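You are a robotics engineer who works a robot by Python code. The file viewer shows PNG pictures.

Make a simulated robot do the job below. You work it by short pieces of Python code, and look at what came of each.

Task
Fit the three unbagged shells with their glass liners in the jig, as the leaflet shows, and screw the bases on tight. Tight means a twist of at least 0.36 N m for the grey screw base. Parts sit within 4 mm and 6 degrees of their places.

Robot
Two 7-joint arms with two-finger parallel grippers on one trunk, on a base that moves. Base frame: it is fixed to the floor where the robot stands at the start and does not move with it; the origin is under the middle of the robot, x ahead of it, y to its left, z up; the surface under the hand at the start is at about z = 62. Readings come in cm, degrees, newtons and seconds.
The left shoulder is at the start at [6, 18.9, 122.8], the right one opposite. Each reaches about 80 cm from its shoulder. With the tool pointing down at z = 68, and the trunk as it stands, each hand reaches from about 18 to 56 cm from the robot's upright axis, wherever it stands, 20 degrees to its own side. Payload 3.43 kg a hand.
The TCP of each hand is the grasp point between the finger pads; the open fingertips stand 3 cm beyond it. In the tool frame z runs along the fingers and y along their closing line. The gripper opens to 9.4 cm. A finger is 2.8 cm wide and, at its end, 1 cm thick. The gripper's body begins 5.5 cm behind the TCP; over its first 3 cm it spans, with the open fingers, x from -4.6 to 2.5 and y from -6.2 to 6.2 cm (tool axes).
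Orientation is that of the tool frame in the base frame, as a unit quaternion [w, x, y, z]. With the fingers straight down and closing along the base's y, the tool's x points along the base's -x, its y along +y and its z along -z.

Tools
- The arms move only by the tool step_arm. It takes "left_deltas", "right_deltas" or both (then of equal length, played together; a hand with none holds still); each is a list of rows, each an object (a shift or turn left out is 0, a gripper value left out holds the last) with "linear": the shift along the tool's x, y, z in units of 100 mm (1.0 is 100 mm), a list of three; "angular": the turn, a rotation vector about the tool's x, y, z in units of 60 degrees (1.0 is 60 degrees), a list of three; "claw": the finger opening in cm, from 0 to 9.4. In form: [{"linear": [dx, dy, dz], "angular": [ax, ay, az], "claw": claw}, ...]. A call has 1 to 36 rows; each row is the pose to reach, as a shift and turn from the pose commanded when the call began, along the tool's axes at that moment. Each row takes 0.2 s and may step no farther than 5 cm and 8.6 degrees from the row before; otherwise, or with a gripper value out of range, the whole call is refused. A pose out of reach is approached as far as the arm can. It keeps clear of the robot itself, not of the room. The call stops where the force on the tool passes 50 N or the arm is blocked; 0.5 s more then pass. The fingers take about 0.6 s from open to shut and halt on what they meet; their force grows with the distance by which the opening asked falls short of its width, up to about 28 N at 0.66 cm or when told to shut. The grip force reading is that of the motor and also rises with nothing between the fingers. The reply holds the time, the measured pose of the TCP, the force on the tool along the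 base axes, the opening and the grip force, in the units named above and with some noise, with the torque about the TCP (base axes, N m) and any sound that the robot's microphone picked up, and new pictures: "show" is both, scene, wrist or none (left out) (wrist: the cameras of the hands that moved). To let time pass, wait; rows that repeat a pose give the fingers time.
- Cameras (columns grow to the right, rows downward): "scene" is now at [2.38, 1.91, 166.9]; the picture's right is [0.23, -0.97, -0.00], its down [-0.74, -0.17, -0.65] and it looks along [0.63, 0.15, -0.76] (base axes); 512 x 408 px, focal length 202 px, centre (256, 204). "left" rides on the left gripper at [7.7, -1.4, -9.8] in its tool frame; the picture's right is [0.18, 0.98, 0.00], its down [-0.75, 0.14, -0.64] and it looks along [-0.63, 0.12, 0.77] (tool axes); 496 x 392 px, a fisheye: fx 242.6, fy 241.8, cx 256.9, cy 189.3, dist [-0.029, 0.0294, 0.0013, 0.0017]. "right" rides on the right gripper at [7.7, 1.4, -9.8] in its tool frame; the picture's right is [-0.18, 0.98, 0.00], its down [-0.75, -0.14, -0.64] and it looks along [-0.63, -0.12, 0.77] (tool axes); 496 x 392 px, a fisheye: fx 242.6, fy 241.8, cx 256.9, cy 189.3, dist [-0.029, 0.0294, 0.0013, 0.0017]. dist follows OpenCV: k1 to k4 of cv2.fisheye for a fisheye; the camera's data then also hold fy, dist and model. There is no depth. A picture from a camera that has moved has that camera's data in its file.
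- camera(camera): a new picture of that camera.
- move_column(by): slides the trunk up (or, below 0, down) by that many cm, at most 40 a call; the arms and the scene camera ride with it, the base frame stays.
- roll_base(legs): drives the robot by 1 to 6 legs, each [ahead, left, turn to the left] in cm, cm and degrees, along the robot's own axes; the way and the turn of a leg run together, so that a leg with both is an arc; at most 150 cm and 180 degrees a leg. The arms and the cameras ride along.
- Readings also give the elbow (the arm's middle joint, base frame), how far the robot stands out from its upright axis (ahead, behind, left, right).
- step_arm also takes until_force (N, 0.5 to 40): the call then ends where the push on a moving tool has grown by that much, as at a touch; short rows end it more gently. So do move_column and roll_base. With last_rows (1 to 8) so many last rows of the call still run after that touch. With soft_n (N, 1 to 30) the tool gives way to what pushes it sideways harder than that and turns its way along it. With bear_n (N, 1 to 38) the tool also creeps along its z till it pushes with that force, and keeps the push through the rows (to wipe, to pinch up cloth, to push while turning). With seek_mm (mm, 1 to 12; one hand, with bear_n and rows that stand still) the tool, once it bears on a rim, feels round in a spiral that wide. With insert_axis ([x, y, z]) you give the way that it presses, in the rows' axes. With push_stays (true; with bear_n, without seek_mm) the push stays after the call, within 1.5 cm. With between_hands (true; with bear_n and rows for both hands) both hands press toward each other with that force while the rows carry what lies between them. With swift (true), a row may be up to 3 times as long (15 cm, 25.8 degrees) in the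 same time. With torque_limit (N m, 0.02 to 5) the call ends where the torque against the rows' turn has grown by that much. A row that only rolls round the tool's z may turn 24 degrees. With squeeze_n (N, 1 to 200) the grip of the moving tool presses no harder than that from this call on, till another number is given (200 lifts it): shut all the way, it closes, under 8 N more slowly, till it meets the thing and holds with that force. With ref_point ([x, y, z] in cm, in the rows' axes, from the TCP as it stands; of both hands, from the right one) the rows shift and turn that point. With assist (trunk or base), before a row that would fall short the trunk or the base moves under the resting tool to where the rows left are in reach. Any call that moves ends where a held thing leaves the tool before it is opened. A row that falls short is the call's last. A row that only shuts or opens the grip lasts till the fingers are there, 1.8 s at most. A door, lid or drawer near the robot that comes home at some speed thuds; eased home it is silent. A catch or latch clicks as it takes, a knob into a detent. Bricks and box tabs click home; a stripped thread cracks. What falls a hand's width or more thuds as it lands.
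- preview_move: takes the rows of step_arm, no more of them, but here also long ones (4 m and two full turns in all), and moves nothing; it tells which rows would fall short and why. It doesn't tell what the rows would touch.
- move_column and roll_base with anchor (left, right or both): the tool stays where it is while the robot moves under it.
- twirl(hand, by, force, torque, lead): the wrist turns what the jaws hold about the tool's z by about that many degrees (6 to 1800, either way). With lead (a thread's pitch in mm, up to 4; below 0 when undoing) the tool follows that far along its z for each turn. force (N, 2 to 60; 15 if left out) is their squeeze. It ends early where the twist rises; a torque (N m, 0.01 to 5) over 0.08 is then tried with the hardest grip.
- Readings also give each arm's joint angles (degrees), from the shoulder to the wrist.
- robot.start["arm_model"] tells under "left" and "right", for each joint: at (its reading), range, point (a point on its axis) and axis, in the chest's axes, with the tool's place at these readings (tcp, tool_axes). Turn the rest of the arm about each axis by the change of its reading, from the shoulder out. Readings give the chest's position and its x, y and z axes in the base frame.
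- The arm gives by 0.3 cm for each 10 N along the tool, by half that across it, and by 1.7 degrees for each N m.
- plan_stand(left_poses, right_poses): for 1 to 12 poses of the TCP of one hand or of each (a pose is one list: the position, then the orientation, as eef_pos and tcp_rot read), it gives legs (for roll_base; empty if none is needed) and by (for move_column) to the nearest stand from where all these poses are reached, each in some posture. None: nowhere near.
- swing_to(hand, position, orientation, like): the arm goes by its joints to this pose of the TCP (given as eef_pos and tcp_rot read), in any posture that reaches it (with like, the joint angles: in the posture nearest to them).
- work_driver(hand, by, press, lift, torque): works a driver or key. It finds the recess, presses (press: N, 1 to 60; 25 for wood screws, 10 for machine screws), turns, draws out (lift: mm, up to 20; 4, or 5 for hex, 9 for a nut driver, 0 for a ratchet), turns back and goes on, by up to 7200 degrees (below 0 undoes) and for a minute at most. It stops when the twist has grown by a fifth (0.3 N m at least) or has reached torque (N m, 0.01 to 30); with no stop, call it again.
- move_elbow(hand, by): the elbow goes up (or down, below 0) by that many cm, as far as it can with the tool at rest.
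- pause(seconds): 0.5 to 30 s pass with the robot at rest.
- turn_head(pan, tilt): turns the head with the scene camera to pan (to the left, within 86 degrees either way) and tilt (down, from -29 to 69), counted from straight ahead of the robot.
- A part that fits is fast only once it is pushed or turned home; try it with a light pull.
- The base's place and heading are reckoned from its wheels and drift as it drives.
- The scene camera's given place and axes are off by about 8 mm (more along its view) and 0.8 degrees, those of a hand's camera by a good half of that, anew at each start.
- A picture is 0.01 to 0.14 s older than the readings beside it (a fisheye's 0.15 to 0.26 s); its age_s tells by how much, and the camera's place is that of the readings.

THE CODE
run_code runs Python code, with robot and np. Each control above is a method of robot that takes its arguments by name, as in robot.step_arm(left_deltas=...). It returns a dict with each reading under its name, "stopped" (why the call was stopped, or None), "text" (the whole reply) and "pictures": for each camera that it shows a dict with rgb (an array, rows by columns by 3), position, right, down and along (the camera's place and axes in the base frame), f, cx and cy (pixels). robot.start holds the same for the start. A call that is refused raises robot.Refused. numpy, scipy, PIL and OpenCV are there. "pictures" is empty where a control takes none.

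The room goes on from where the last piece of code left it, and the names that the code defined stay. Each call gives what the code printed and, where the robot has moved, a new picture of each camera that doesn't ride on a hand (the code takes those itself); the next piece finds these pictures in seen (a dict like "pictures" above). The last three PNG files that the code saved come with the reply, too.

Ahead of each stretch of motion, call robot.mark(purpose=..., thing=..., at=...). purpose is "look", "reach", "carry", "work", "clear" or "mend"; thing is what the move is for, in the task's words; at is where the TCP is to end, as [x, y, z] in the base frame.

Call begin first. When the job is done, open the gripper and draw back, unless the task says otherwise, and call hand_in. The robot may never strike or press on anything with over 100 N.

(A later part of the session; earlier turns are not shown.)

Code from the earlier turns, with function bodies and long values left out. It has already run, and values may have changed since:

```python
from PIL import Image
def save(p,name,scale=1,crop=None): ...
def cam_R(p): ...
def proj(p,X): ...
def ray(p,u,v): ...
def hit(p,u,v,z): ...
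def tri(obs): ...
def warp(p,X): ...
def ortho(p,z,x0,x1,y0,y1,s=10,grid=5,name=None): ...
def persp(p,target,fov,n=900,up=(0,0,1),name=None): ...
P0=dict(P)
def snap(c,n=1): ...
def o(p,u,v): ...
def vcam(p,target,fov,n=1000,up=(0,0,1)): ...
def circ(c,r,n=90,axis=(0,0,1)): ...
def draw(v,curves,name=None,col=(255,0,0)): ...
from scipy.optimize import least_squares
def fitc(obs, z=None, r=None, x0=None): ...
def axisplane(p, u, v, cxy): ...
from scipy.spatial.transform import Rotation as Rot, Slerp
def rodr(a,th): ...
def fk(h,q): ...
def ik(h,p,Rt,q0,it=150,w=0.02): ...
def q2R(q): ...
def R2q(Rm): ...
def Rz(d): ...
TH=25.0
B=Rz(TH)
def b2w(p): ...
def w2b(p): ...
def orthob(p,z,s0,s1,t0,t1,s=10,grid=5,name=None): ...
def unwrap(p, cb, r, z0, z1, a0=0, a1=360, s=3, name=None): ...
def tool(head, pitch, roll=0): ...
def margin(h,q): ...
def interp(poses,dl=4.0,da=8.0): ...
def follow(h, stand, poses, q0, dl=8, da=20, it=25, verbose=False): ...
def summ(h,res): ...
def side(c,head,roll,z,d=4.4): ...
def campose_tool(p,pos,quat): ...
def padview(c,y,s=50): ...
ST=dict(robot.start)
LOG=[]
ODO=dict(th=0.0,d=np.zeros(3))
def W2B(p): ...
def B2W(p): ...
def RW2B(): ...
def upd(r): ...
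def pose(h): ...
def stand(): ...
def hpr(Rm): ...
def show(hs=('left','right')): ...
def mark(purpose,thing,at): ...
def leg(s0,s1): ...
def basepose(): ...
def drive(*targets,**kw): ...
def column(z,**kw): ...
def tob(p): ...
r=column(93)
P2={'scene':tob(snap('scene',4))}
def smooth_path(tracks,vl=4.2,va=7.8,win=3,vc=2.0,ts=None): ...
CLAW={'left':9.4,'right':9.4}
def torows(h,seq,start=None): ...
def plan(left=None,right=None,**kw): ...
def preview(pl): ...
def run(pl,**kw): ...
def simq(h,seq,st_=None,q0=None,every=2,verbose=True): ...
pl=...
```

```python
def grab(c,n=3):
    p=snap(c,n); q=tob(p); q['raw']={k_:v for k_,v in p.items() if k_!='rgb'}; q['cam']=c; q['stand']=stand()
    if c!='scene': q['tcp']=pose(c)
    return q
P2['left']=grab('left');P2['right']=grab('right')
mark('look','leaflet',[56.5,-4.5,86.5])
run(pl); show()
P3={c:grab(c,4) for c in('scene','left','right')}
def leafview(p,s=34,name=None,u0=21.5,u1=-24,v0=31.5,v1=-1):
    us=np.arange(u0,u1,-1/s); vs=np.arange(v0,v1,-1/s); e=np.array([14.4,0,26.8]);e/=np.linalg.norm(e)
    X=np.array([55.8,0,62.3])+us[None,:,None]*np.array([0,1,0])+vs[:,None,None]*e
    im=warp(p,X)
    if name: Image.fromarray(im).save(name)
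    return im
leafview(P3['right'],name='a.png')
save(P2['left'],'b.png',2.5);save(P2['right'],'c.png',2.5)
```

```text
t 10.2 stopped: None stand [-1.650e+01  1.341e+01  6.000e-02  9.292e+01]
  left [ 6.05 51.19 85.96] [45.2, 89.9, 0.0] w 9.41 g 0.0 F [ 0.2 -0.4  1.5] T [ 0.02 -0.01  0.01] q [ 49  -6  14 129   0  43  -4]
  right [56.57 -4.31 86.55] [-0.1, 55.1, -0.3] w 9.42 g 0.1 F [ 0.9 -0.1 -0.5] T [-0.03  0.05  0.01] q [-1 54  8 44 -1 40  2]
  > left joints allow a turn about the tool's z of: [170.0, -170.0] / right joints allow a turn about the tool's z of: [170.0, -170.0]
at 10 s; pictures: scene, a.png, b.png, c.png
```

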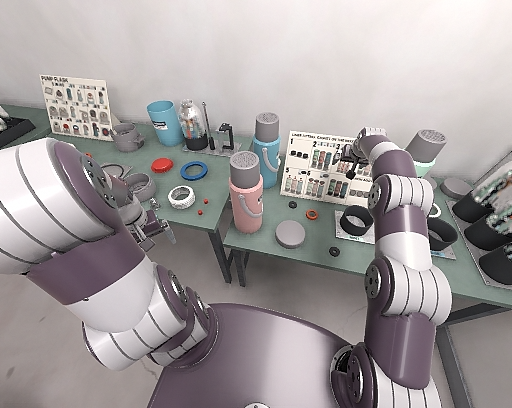

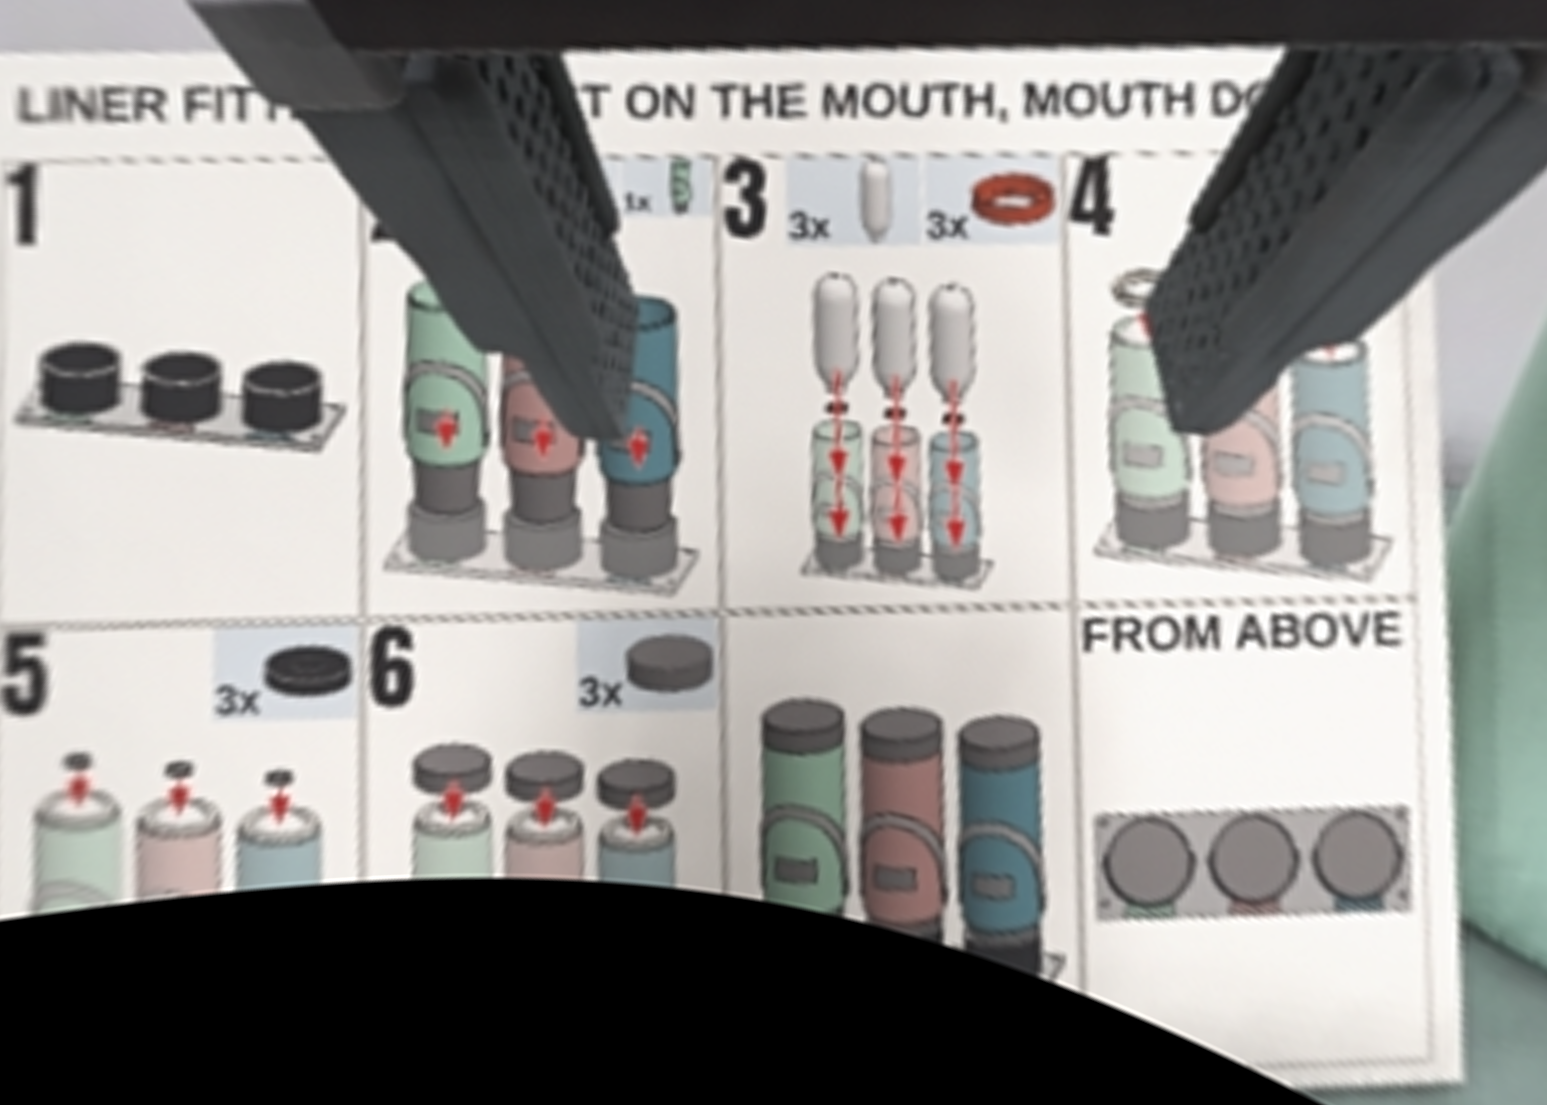

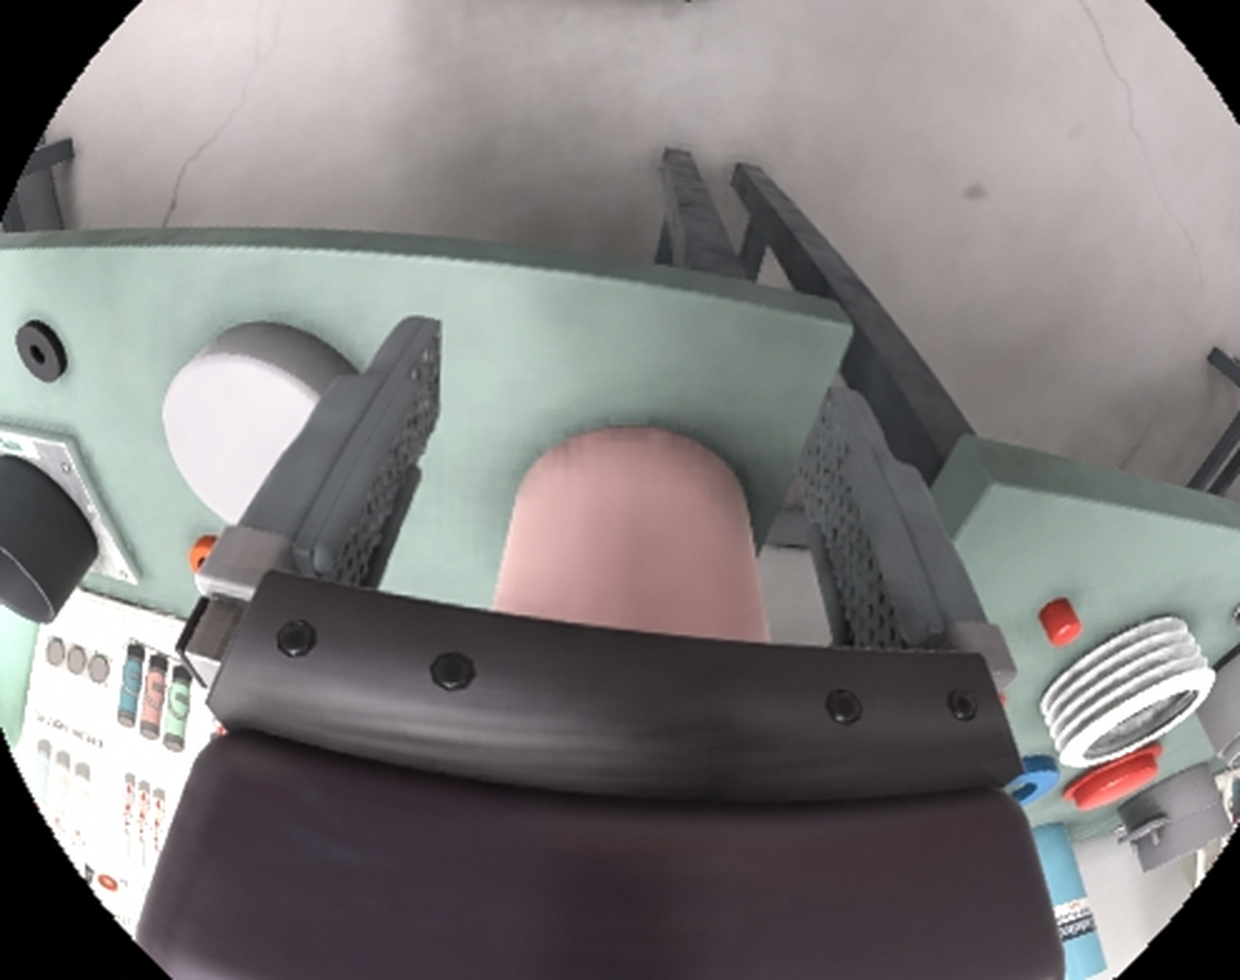

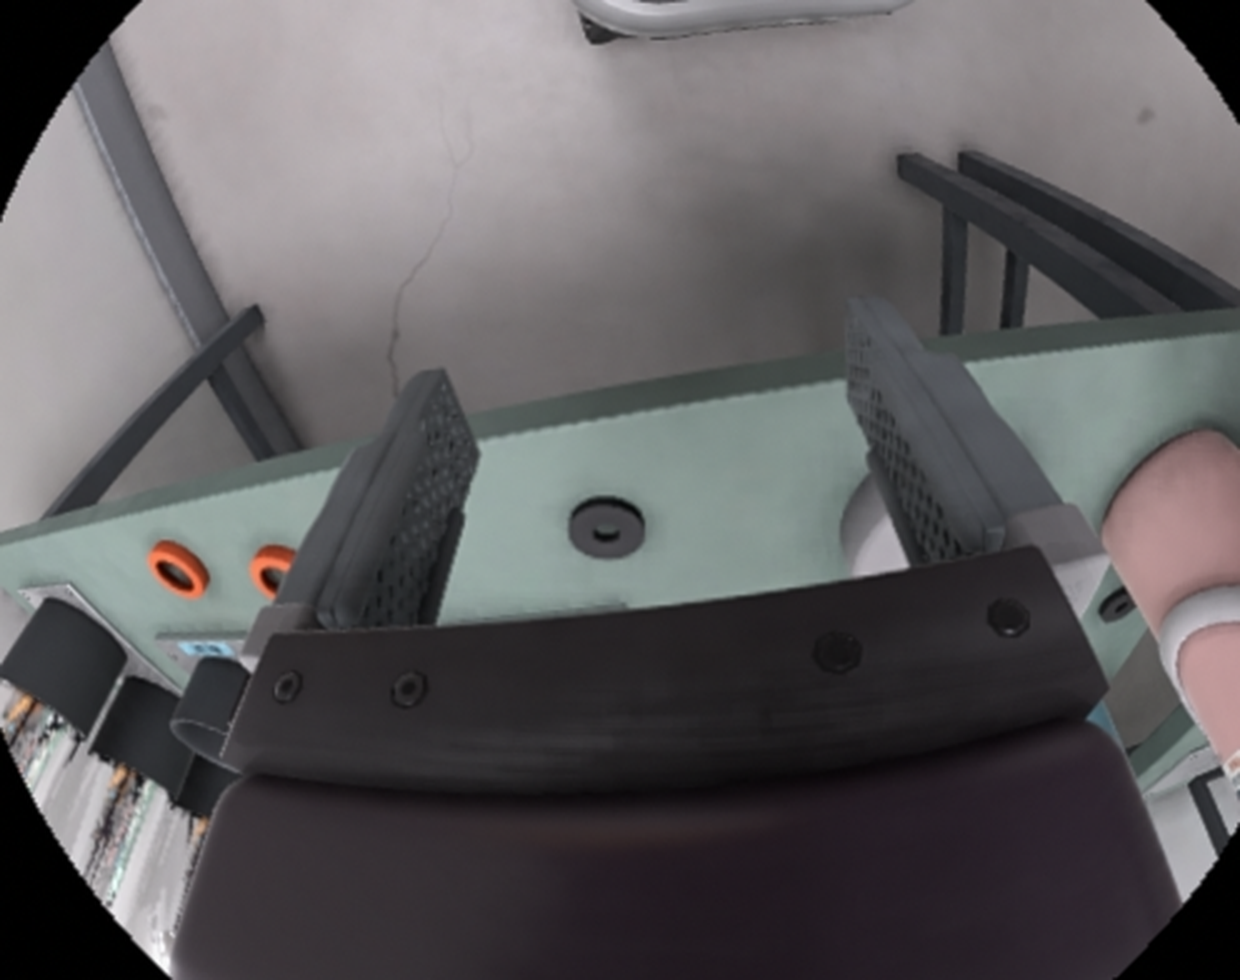

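```python
P3['right']=grab('right',12)
def enh(im,g=1.0,lo=0,hi=255): return (255*np.clip((im.astype(float)-lo)/(hi-lo),0,1)**g).astype(np.uint8)
Image.fromarray(enh(leafview(P3['right'],s=100,u0=-0.5,u1=-10.5,v0=27.5,v1=14),1.6,30,245)).save('a.png')
Image.fromarray(enh(leafview(P3['right'],s=75,u0=21.5,u1=0,v0=13.5,v1=5),1.6,30,245)).save('b.png')
Image.fromarray(enh(leafview(P3['right'],s=110,u0=-10,u1=-21,v0=25,v1=14),1.6,30,245)).save('c.png')
```

```text
at 10 s; pictures: a.png, b.png, c.png
```

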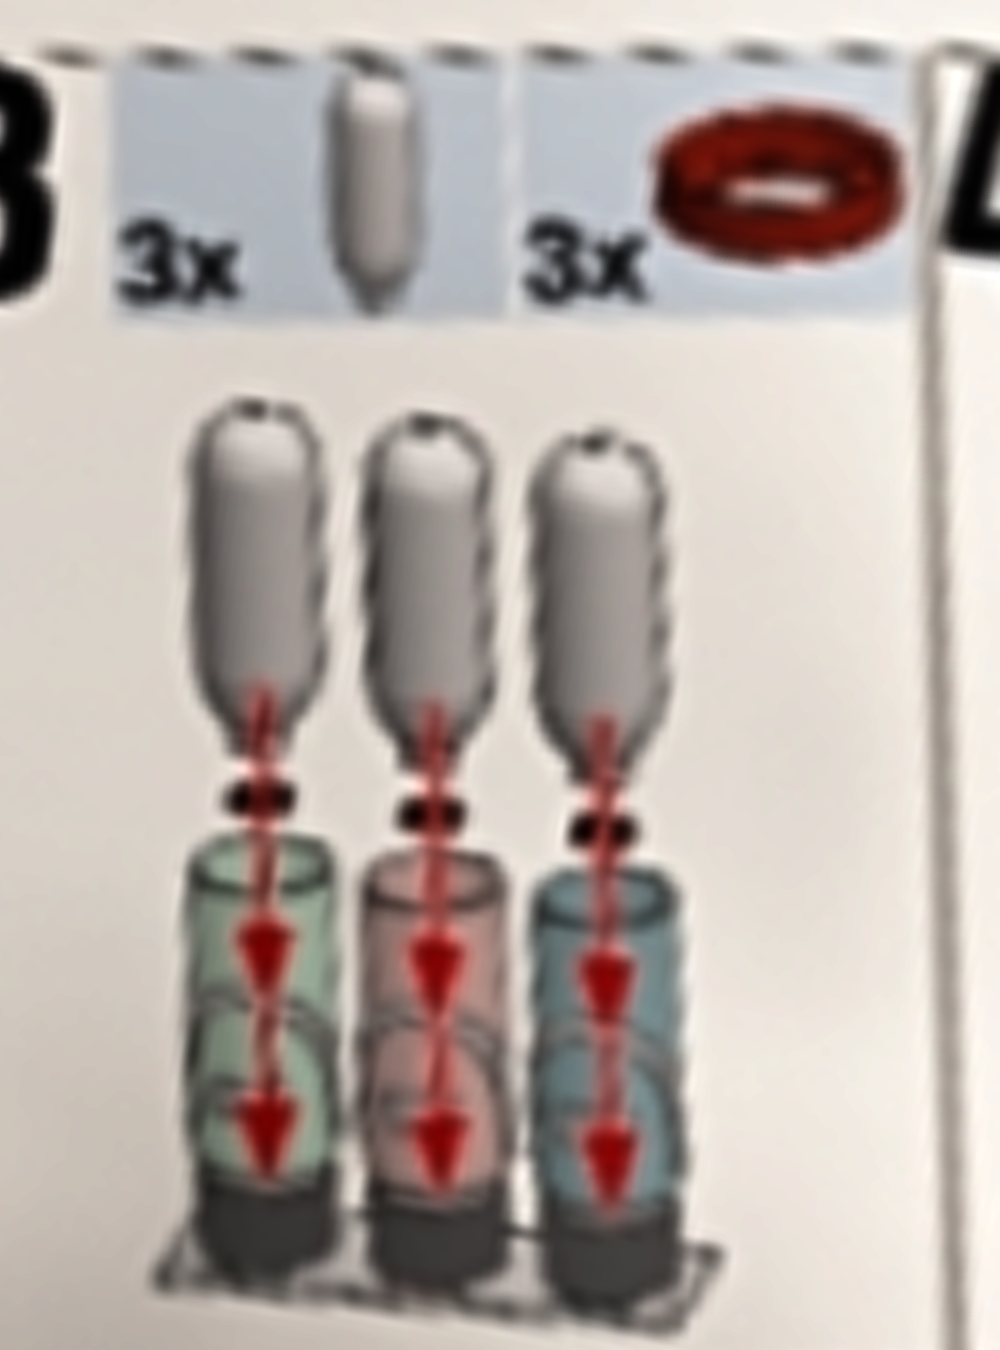

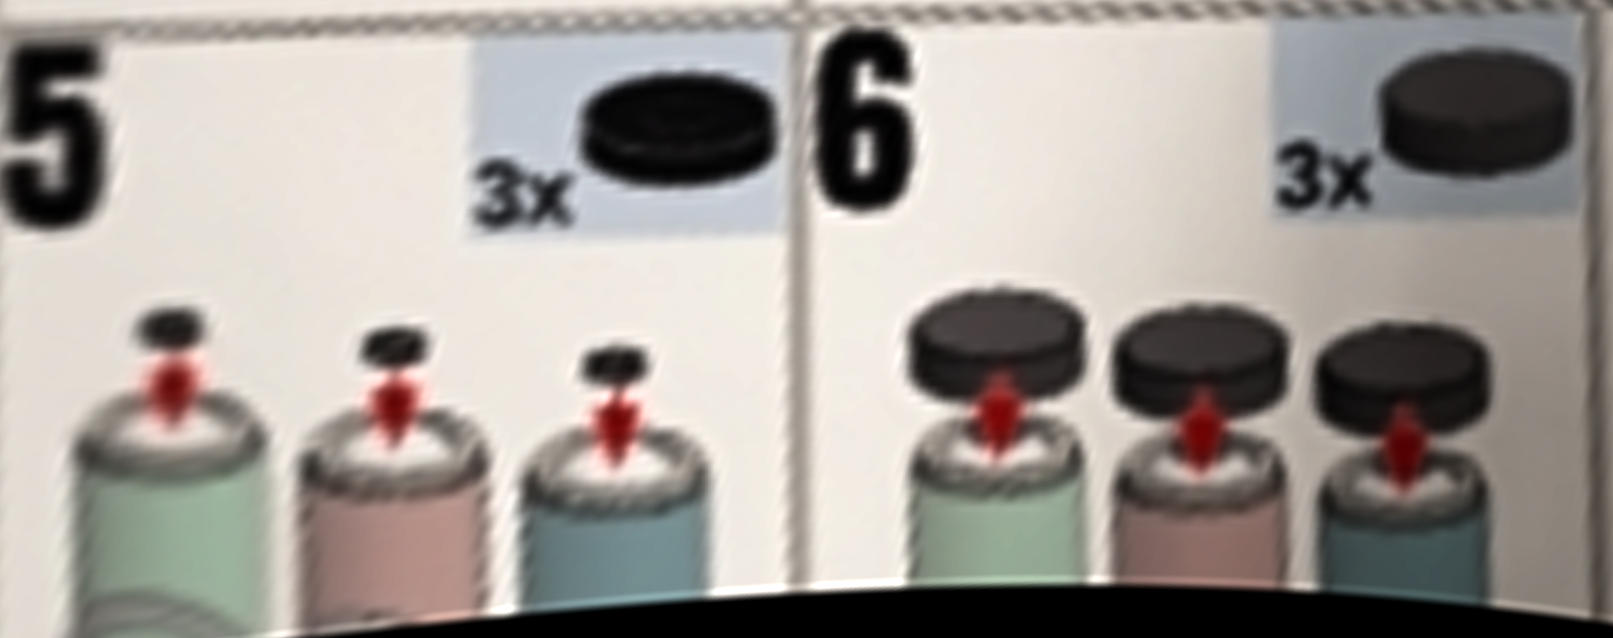

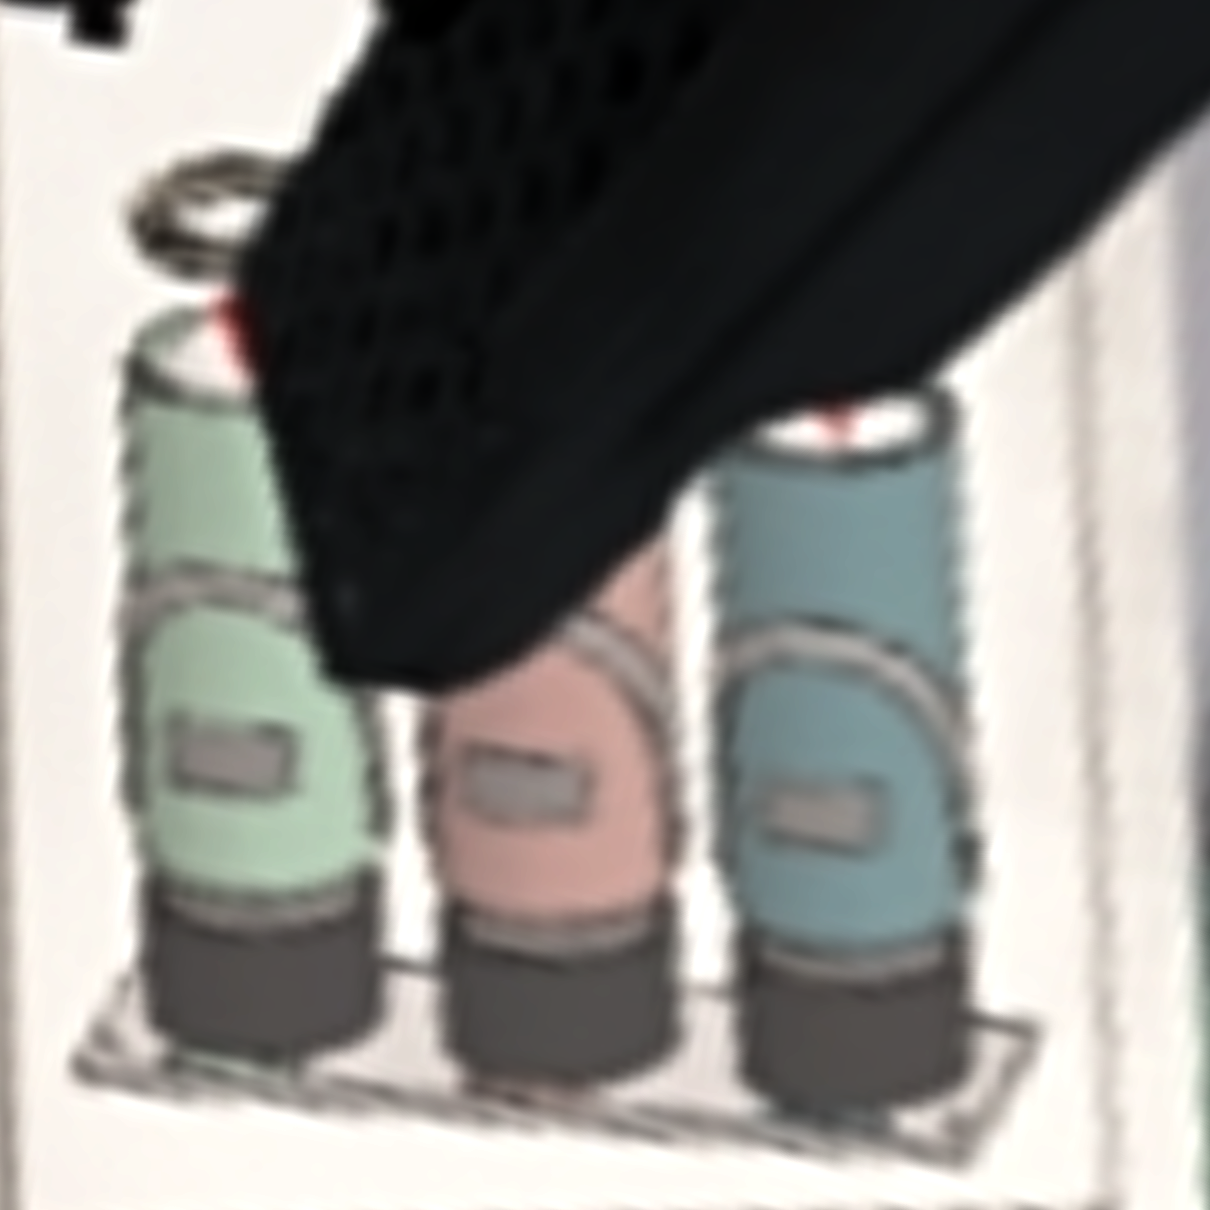

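```python
MINT=np.array([64.2,-31.3])
w=side(MINT,-20,0,91,d=13)
pl=plan(right=[([51,-16,89],tool(-10,26)),w])
simq('right',pl['right'],every=3);preview(pl)
mark('reach','mint shell',side(MINT,-20,0,91)[0])
run(pl);show(['right'])
P4={c:grab(c,3) for c in('scene','right')}
save(P4['right'],'a.png',2.5)
v=vcam(P4['right'],[64.2,-31.3,91],70,1200)
draw(v,[circ([*MINT,89],4.83),circ([*MINT,96.7],4.83),circ([*MINT,87.8],6.02)],'b.png')
```

```text
0 [56. -5. 87.] [-1 52  8 47 -1 37  2] 0.0 elb [ 17.  -5. 108.] wr [ 44.  -5. 103.]
3 [ 53. -11.  88.] [  5  31  25  67 -16   5  16] 0.0 elb [ 13.  -7. 112.] wr [ 37.  -9. 101.]
6 [ 51. -20.  90.] [ 13  12  95   2 -46   1  46] 3.5 elb [  6.  -9. 101.] wr [ 32. -15.  95.]
9 [ 52. -26.  91.] [ 18  23  95   2 -94   2  94] 43.3 elb [  7. -11.  97.] wr [ 31. -19.  87.]
10 [ 52. -27.  91.] [  18   24   95    2 -111    2  111] 45.7 elb [  7. -11.  97.] wr [ 31. -19.  86.]
11 rows: right hand would fall short: row 7, 8, 9, 10, 11 (row 7: joint 3, 4 at its end (1 is at the shoulder); short by 0.6 cm and 2.0 degrees; another posture of the arm reaches the last pose; with assist the robot looks for a place from which the rows are in reach)
t 12.3 stopped: None stand [-1.655e+01  1.339e+01  6.000e-02  9.292e+01]
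  right [ 51.37 -19.18  89.49] [-13.0, 18.6, -0.6] w 9.42 g 0.1 F [-0.2  0.2  0.6] T [ 0.02 -0.03 -0.01] q [ 12  10  95   2 -38   1  38]
  > right hand out of reach, approached as far as the arm can: row 7 (row 7: joint 3, 4 at its end (1 is at the shoulder); short by 0.6 cm and 2.0 degrees) / right joints allow a turn about the tool's z of: [330.0, -330.0]
at 12 s; pictures: scene, a.png, b.png
```

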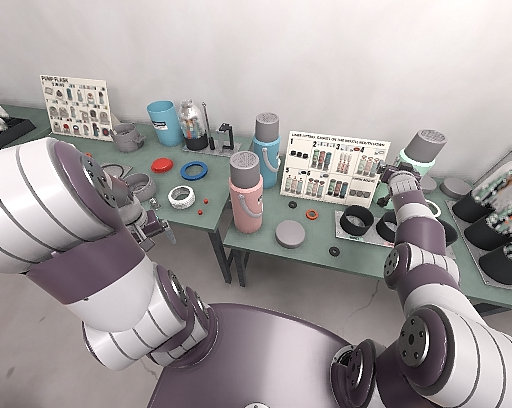

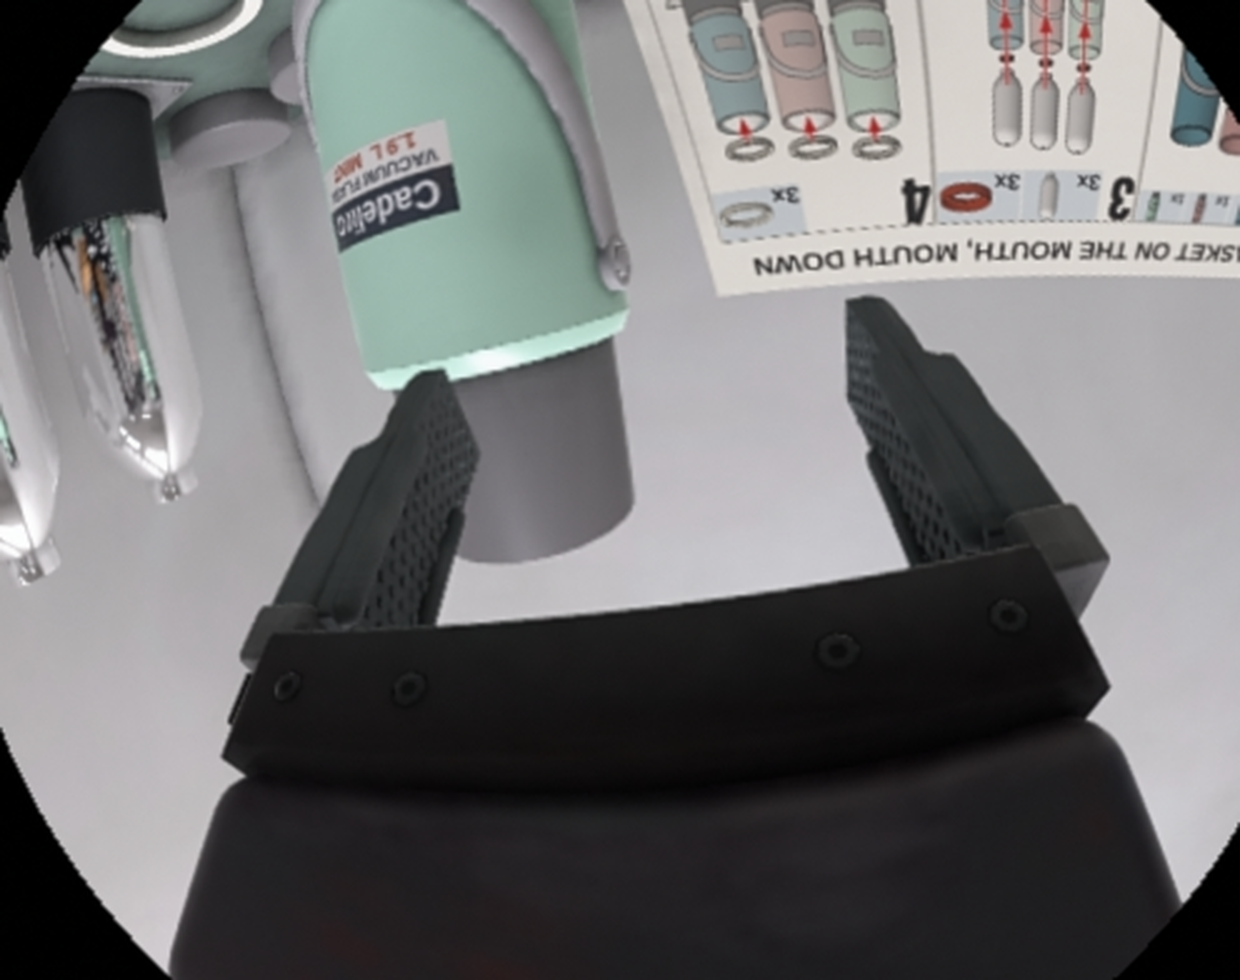

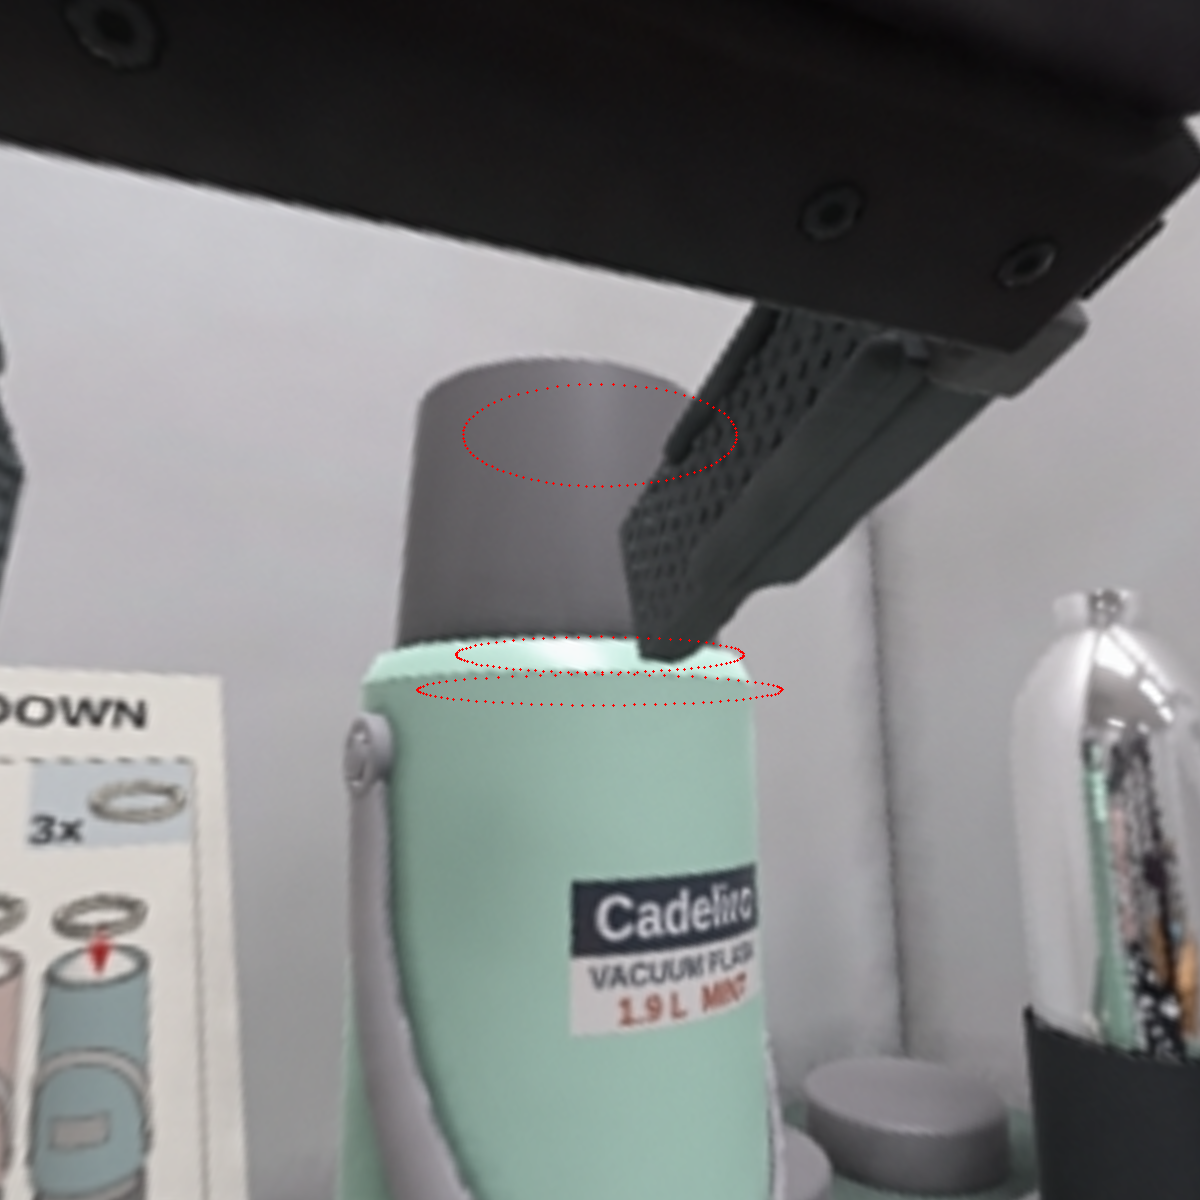

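```python
def fitcyl(obs,r=None,c0=(60,-30)):
    def res(q):
        rr=r if r is not None else q[2]; out=[]
        for p,pts in obs:
            for u,v in pts:
                o_=np.asarray(p['position']); d=ray(p,u,v); e=d[:2]/np.hypot(d[0],d[1]); w=q[:2]-o_[:2]
                out.append(abs(e[0]*w[1]-e[1]*w[0])-rr)
        return out
    s=least_squares(res,list(c0)+([5.] if r is None else [])); return s.x.round(2),np.round(s.fun,2)
c,e=fitcyl([(v,[(362,688),(752,720),(760,950),(343,1100)])],r=6.02,c0=MINT);print(c,e)
for u_,v_ in [(398,640),(405,550),(419,410),(718,640),(375,655)]: print(axisplane(v,u_,v_,c))
def front(p,u,v,cxy,r):
    o_=np.asarray(p['position']); d=ray(p,u,v); a=d[0]**2+d[1]**2; w=o_[:2]-cxy; b=2*(w@d[:2]); cc=w@w-r*r
    t=(-b-np.sqrt(b*b-4*a*cc))/(2*a); X=o_+t*d; return round(X[2],2),round(np.degrees(np.arctan2(X[1]-cxy[1],X[0]-cxy[0]))%360,1)
print('top',front(v,555,356,c,4.85),'cup bottom',front(v,560,635,c,4.95),'shoulder',front(v,560,673,c,6.02),'label',front(v,572,882,c,6.02),front(v,572,1036,c,6.02))
def jpath(h,q0,q1,n=8):
    st_=stand(); Rr=Rz(st_[2]); c_=np.array([st_[0],st_[1],st_[3]])
    for a in np.linspace(0,1,n):
        p,Rm,pts,_=fk(h,np.array(q0)*(1-a)+np.array(q1)*a); print((Rr@p+c_).round(1),[float(x) for x in hpr(Rr@Rm)],'elb',(Rr@pts[3]+c_).round())
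w=side(c,-20,0,91,d=12)
res=follow('right',stand(),[w],[18,45,25,60,10,-45,-8],it=10); qt=res[0][0]; print(qt.round(),res[0][1:3])
jpath('right',ST['right_joint angles'],qt)
```

```text
[ 63.55 -29.31] [ 0.03 -0.    0.   -0.03]
(-5.06, 89.19)
(-4.97, 92.05)
(-4.72, 96.78)
(5.05, 89.25)
(-5.72, 88.68)
top (np.float64(96.76), np.float64(146.3)) cup bottom (np.float64(88.78), np.float64(148.8)) shoulder (np.float64(87.66), np.float64(148.8)) label (np.float64(82.67), np.float64(152.0)) (np.float64(79.26), np.float64(152.1))
[ 16.  37.  28.  75.   5. -50.  -3.] (np.float64(1.2809491335957507e-14), np.float64(1.2966212746638835e-14))
[ 51.3 -19.2  89.7] [-13.0, 18.4, -0.5] elb [  6.  -9. 101.]
[ 52.8 -18.8  89.4] [-9.5, 16.8, 1.1] elb [  8. -10. 102.]
[ 53.9 -18.7  89.4] [-7.5, 14.5, 2.4] elb [  9. -10. 104.]
[ 54.6 -19.2  89.6] [-7.1, 11.6, 3.1] elb [ 10. -11. 105.]
[ 54.8 -20.2  90. ] [-8.2, 8.5, 3.3] elb [ 12. -11. 106.]
[ 54.6 -21.5  90.4] [-10.9, 5.4, 2.9] elb [ 12. -12. 107.]
[ 53.7 -23.2  90.7] [-14.9, 2.6, 1.8] elb [ 13. -12. 108.]
[ 52.3 -25.2  91. ] [-20.0, 0.0, 0.0] elb [ 14. -13. 109.]
at 12 s; pictures: none, as the robot has not moved
```

```python
MINT=c.copy()
w=side(MINT,-20,0,90.6,d=15)
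res=follow('right',stand(),[w],[18,45,25,60,10,-45,-8],it=10); qt=res[0][0]
jpath('right',ST['right_joint angles'],qt,5)
def swing(h,w,like):
    return upd(robot.swing_to(hand=h,position=[float(x) for x in B2W(w[0])],orientation=R2q(RW2B().T@w[1]),like=[float(x) for x in like]))
swing('right',w,qt);show(['right'])
P5={c_:grab(c_,3) for c_ in('scene','right')}
v5=vcam(P5['right'],[*MINT,90],60,1200)
draw(v5,[circ([*MINT,88.8],5.05),circ([*MINT,96.7],4.72),circ([*MINT,87.66],6.02)],'b.png')
```

```text
[ 51.3 -19.2  89.7] [-13.0, 18.4, -0.5] elb [  6.  -9. 101.]
[ 53.3 -18.3  89. ] [-7.1, 15.2, 2.5] elb [  9. -10. 103.]
[ 53.8 -19.   89.2] [-6.6, 10.1, 3.9] elb [ 11. -11. 106.]
[ 52.6 -21.1  89.9] [-11.2, 4.7, 3.2] elb [ 12. -12. 108.]
[ 49.5 -24.2  90.6] [-20.0, -0.0, -0.0] elb [ 13. -12. 111.]
t 14.6 stopped: None stand [-1.661e+01  1.348e+01  6.000e-02  9.457e+01]
  right [ 49.49 -24.18  90.57] [-20.0, 0.2, -0.2] w 9.42 g 0.1 F [ 0.4 -0.5 -0.3] T [ 0.02  0.04 -0.05] q [ 16  29  41  74   5 -54  -3]
at 15 s; pictures: scene, b.png
```

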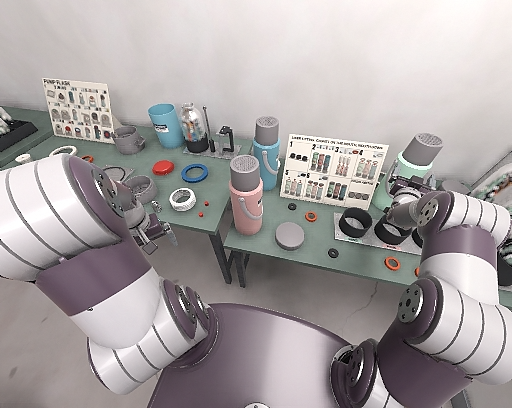

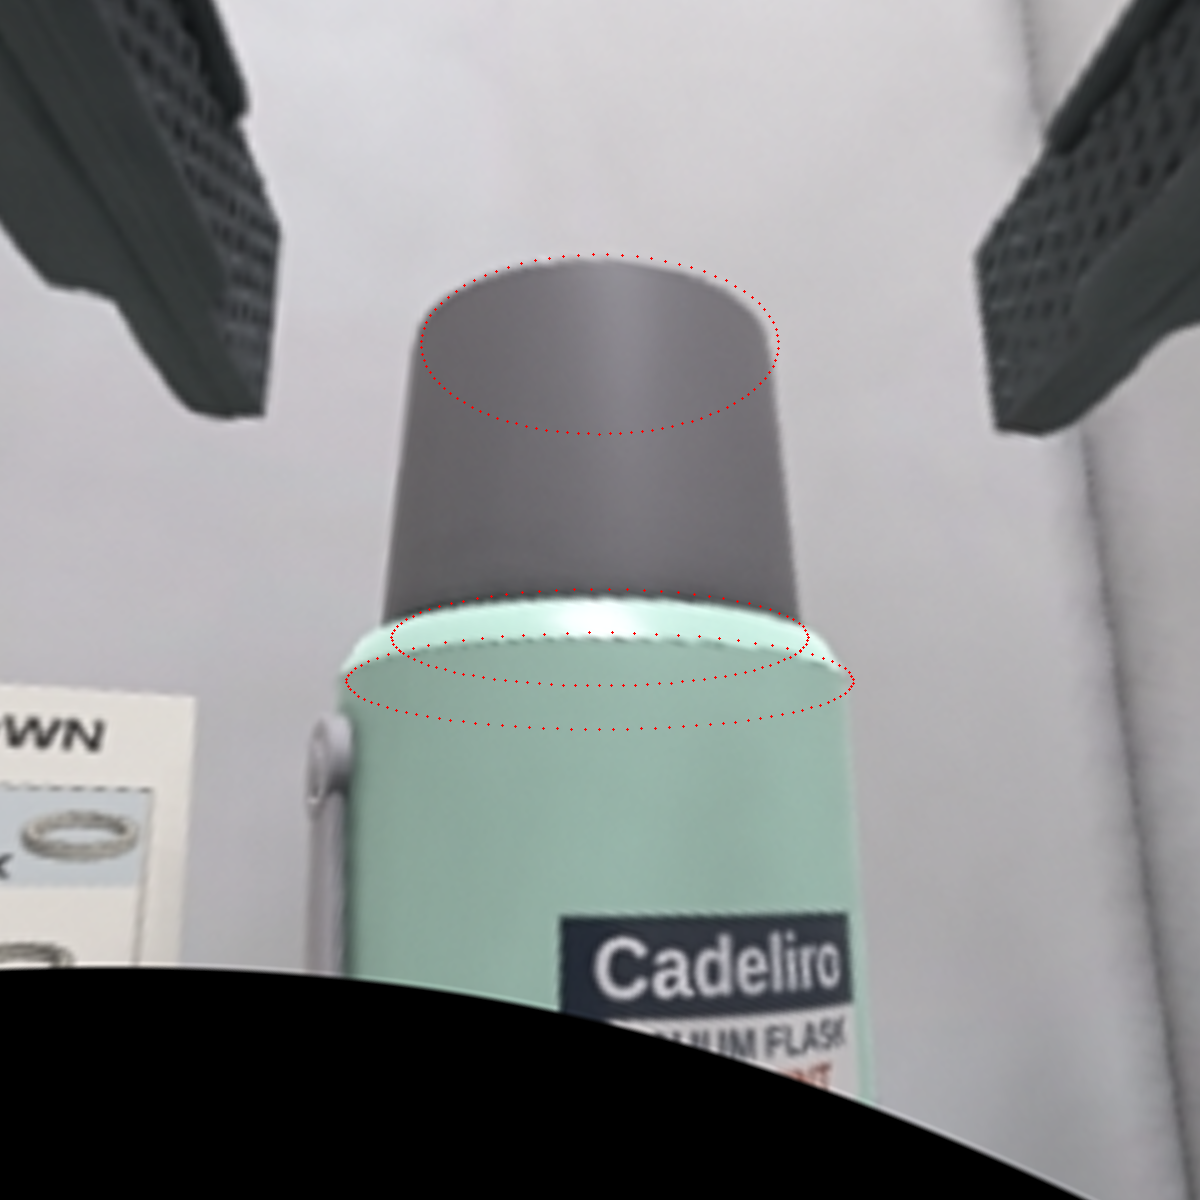

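```python
ps=[robot.camera(camera='right')['pictures']['right'] for _ in range(4)]
print([p['position'] for p in ps],[p['along'] for p in ps])
for c_ in P0:
    q=tob(P0[c_]); q['cam']=c_; P0[c_+'_b']=None if False else None; break
P0={k_:v_ for k_,v_ in P0.items() if not k_.endswith('_b')}
PB0={c_:dict(tob(P0[c_]),cam=c_) for c_ in P0}
eL=np.array([14.4,0,26.8]);eL/=np.linalg.norm(eL)
def leafX(u,v): return np.array([55.8,0,62.3])+np.asarray(u)[...,None]*np.array([0,1,0])+np.asarray(v)[...,None]*eL
ims=[leafview(p,s=14) for p in (PB0['right'],PB0['left'],P3['right'],P4['right'],P5['right'],dict(P2['scene']))]
Image.fromarray(np.vstack([np.hstack(ims[0:2]),np.hstack(ims[2:4]),np.hstack(ims[4:6])])).save('a.png')
```

```text
[array([44.99, -0.4 , 82.95]), array([44.99, -0.4 , 82.95]), array([44.99, -0.4 , 82.95]), array([44.99, -0.4 , 82.95])] [array([ 0.7767, -0.0498,  0.6279]), array([ 0.7767, -0.0498,  0.6279]), array([ 0.7767, -0.0498,  0.6279]), array([ 0.7767, -0.0498,  0.6279])]
at 15 s; pictures: a.png
```

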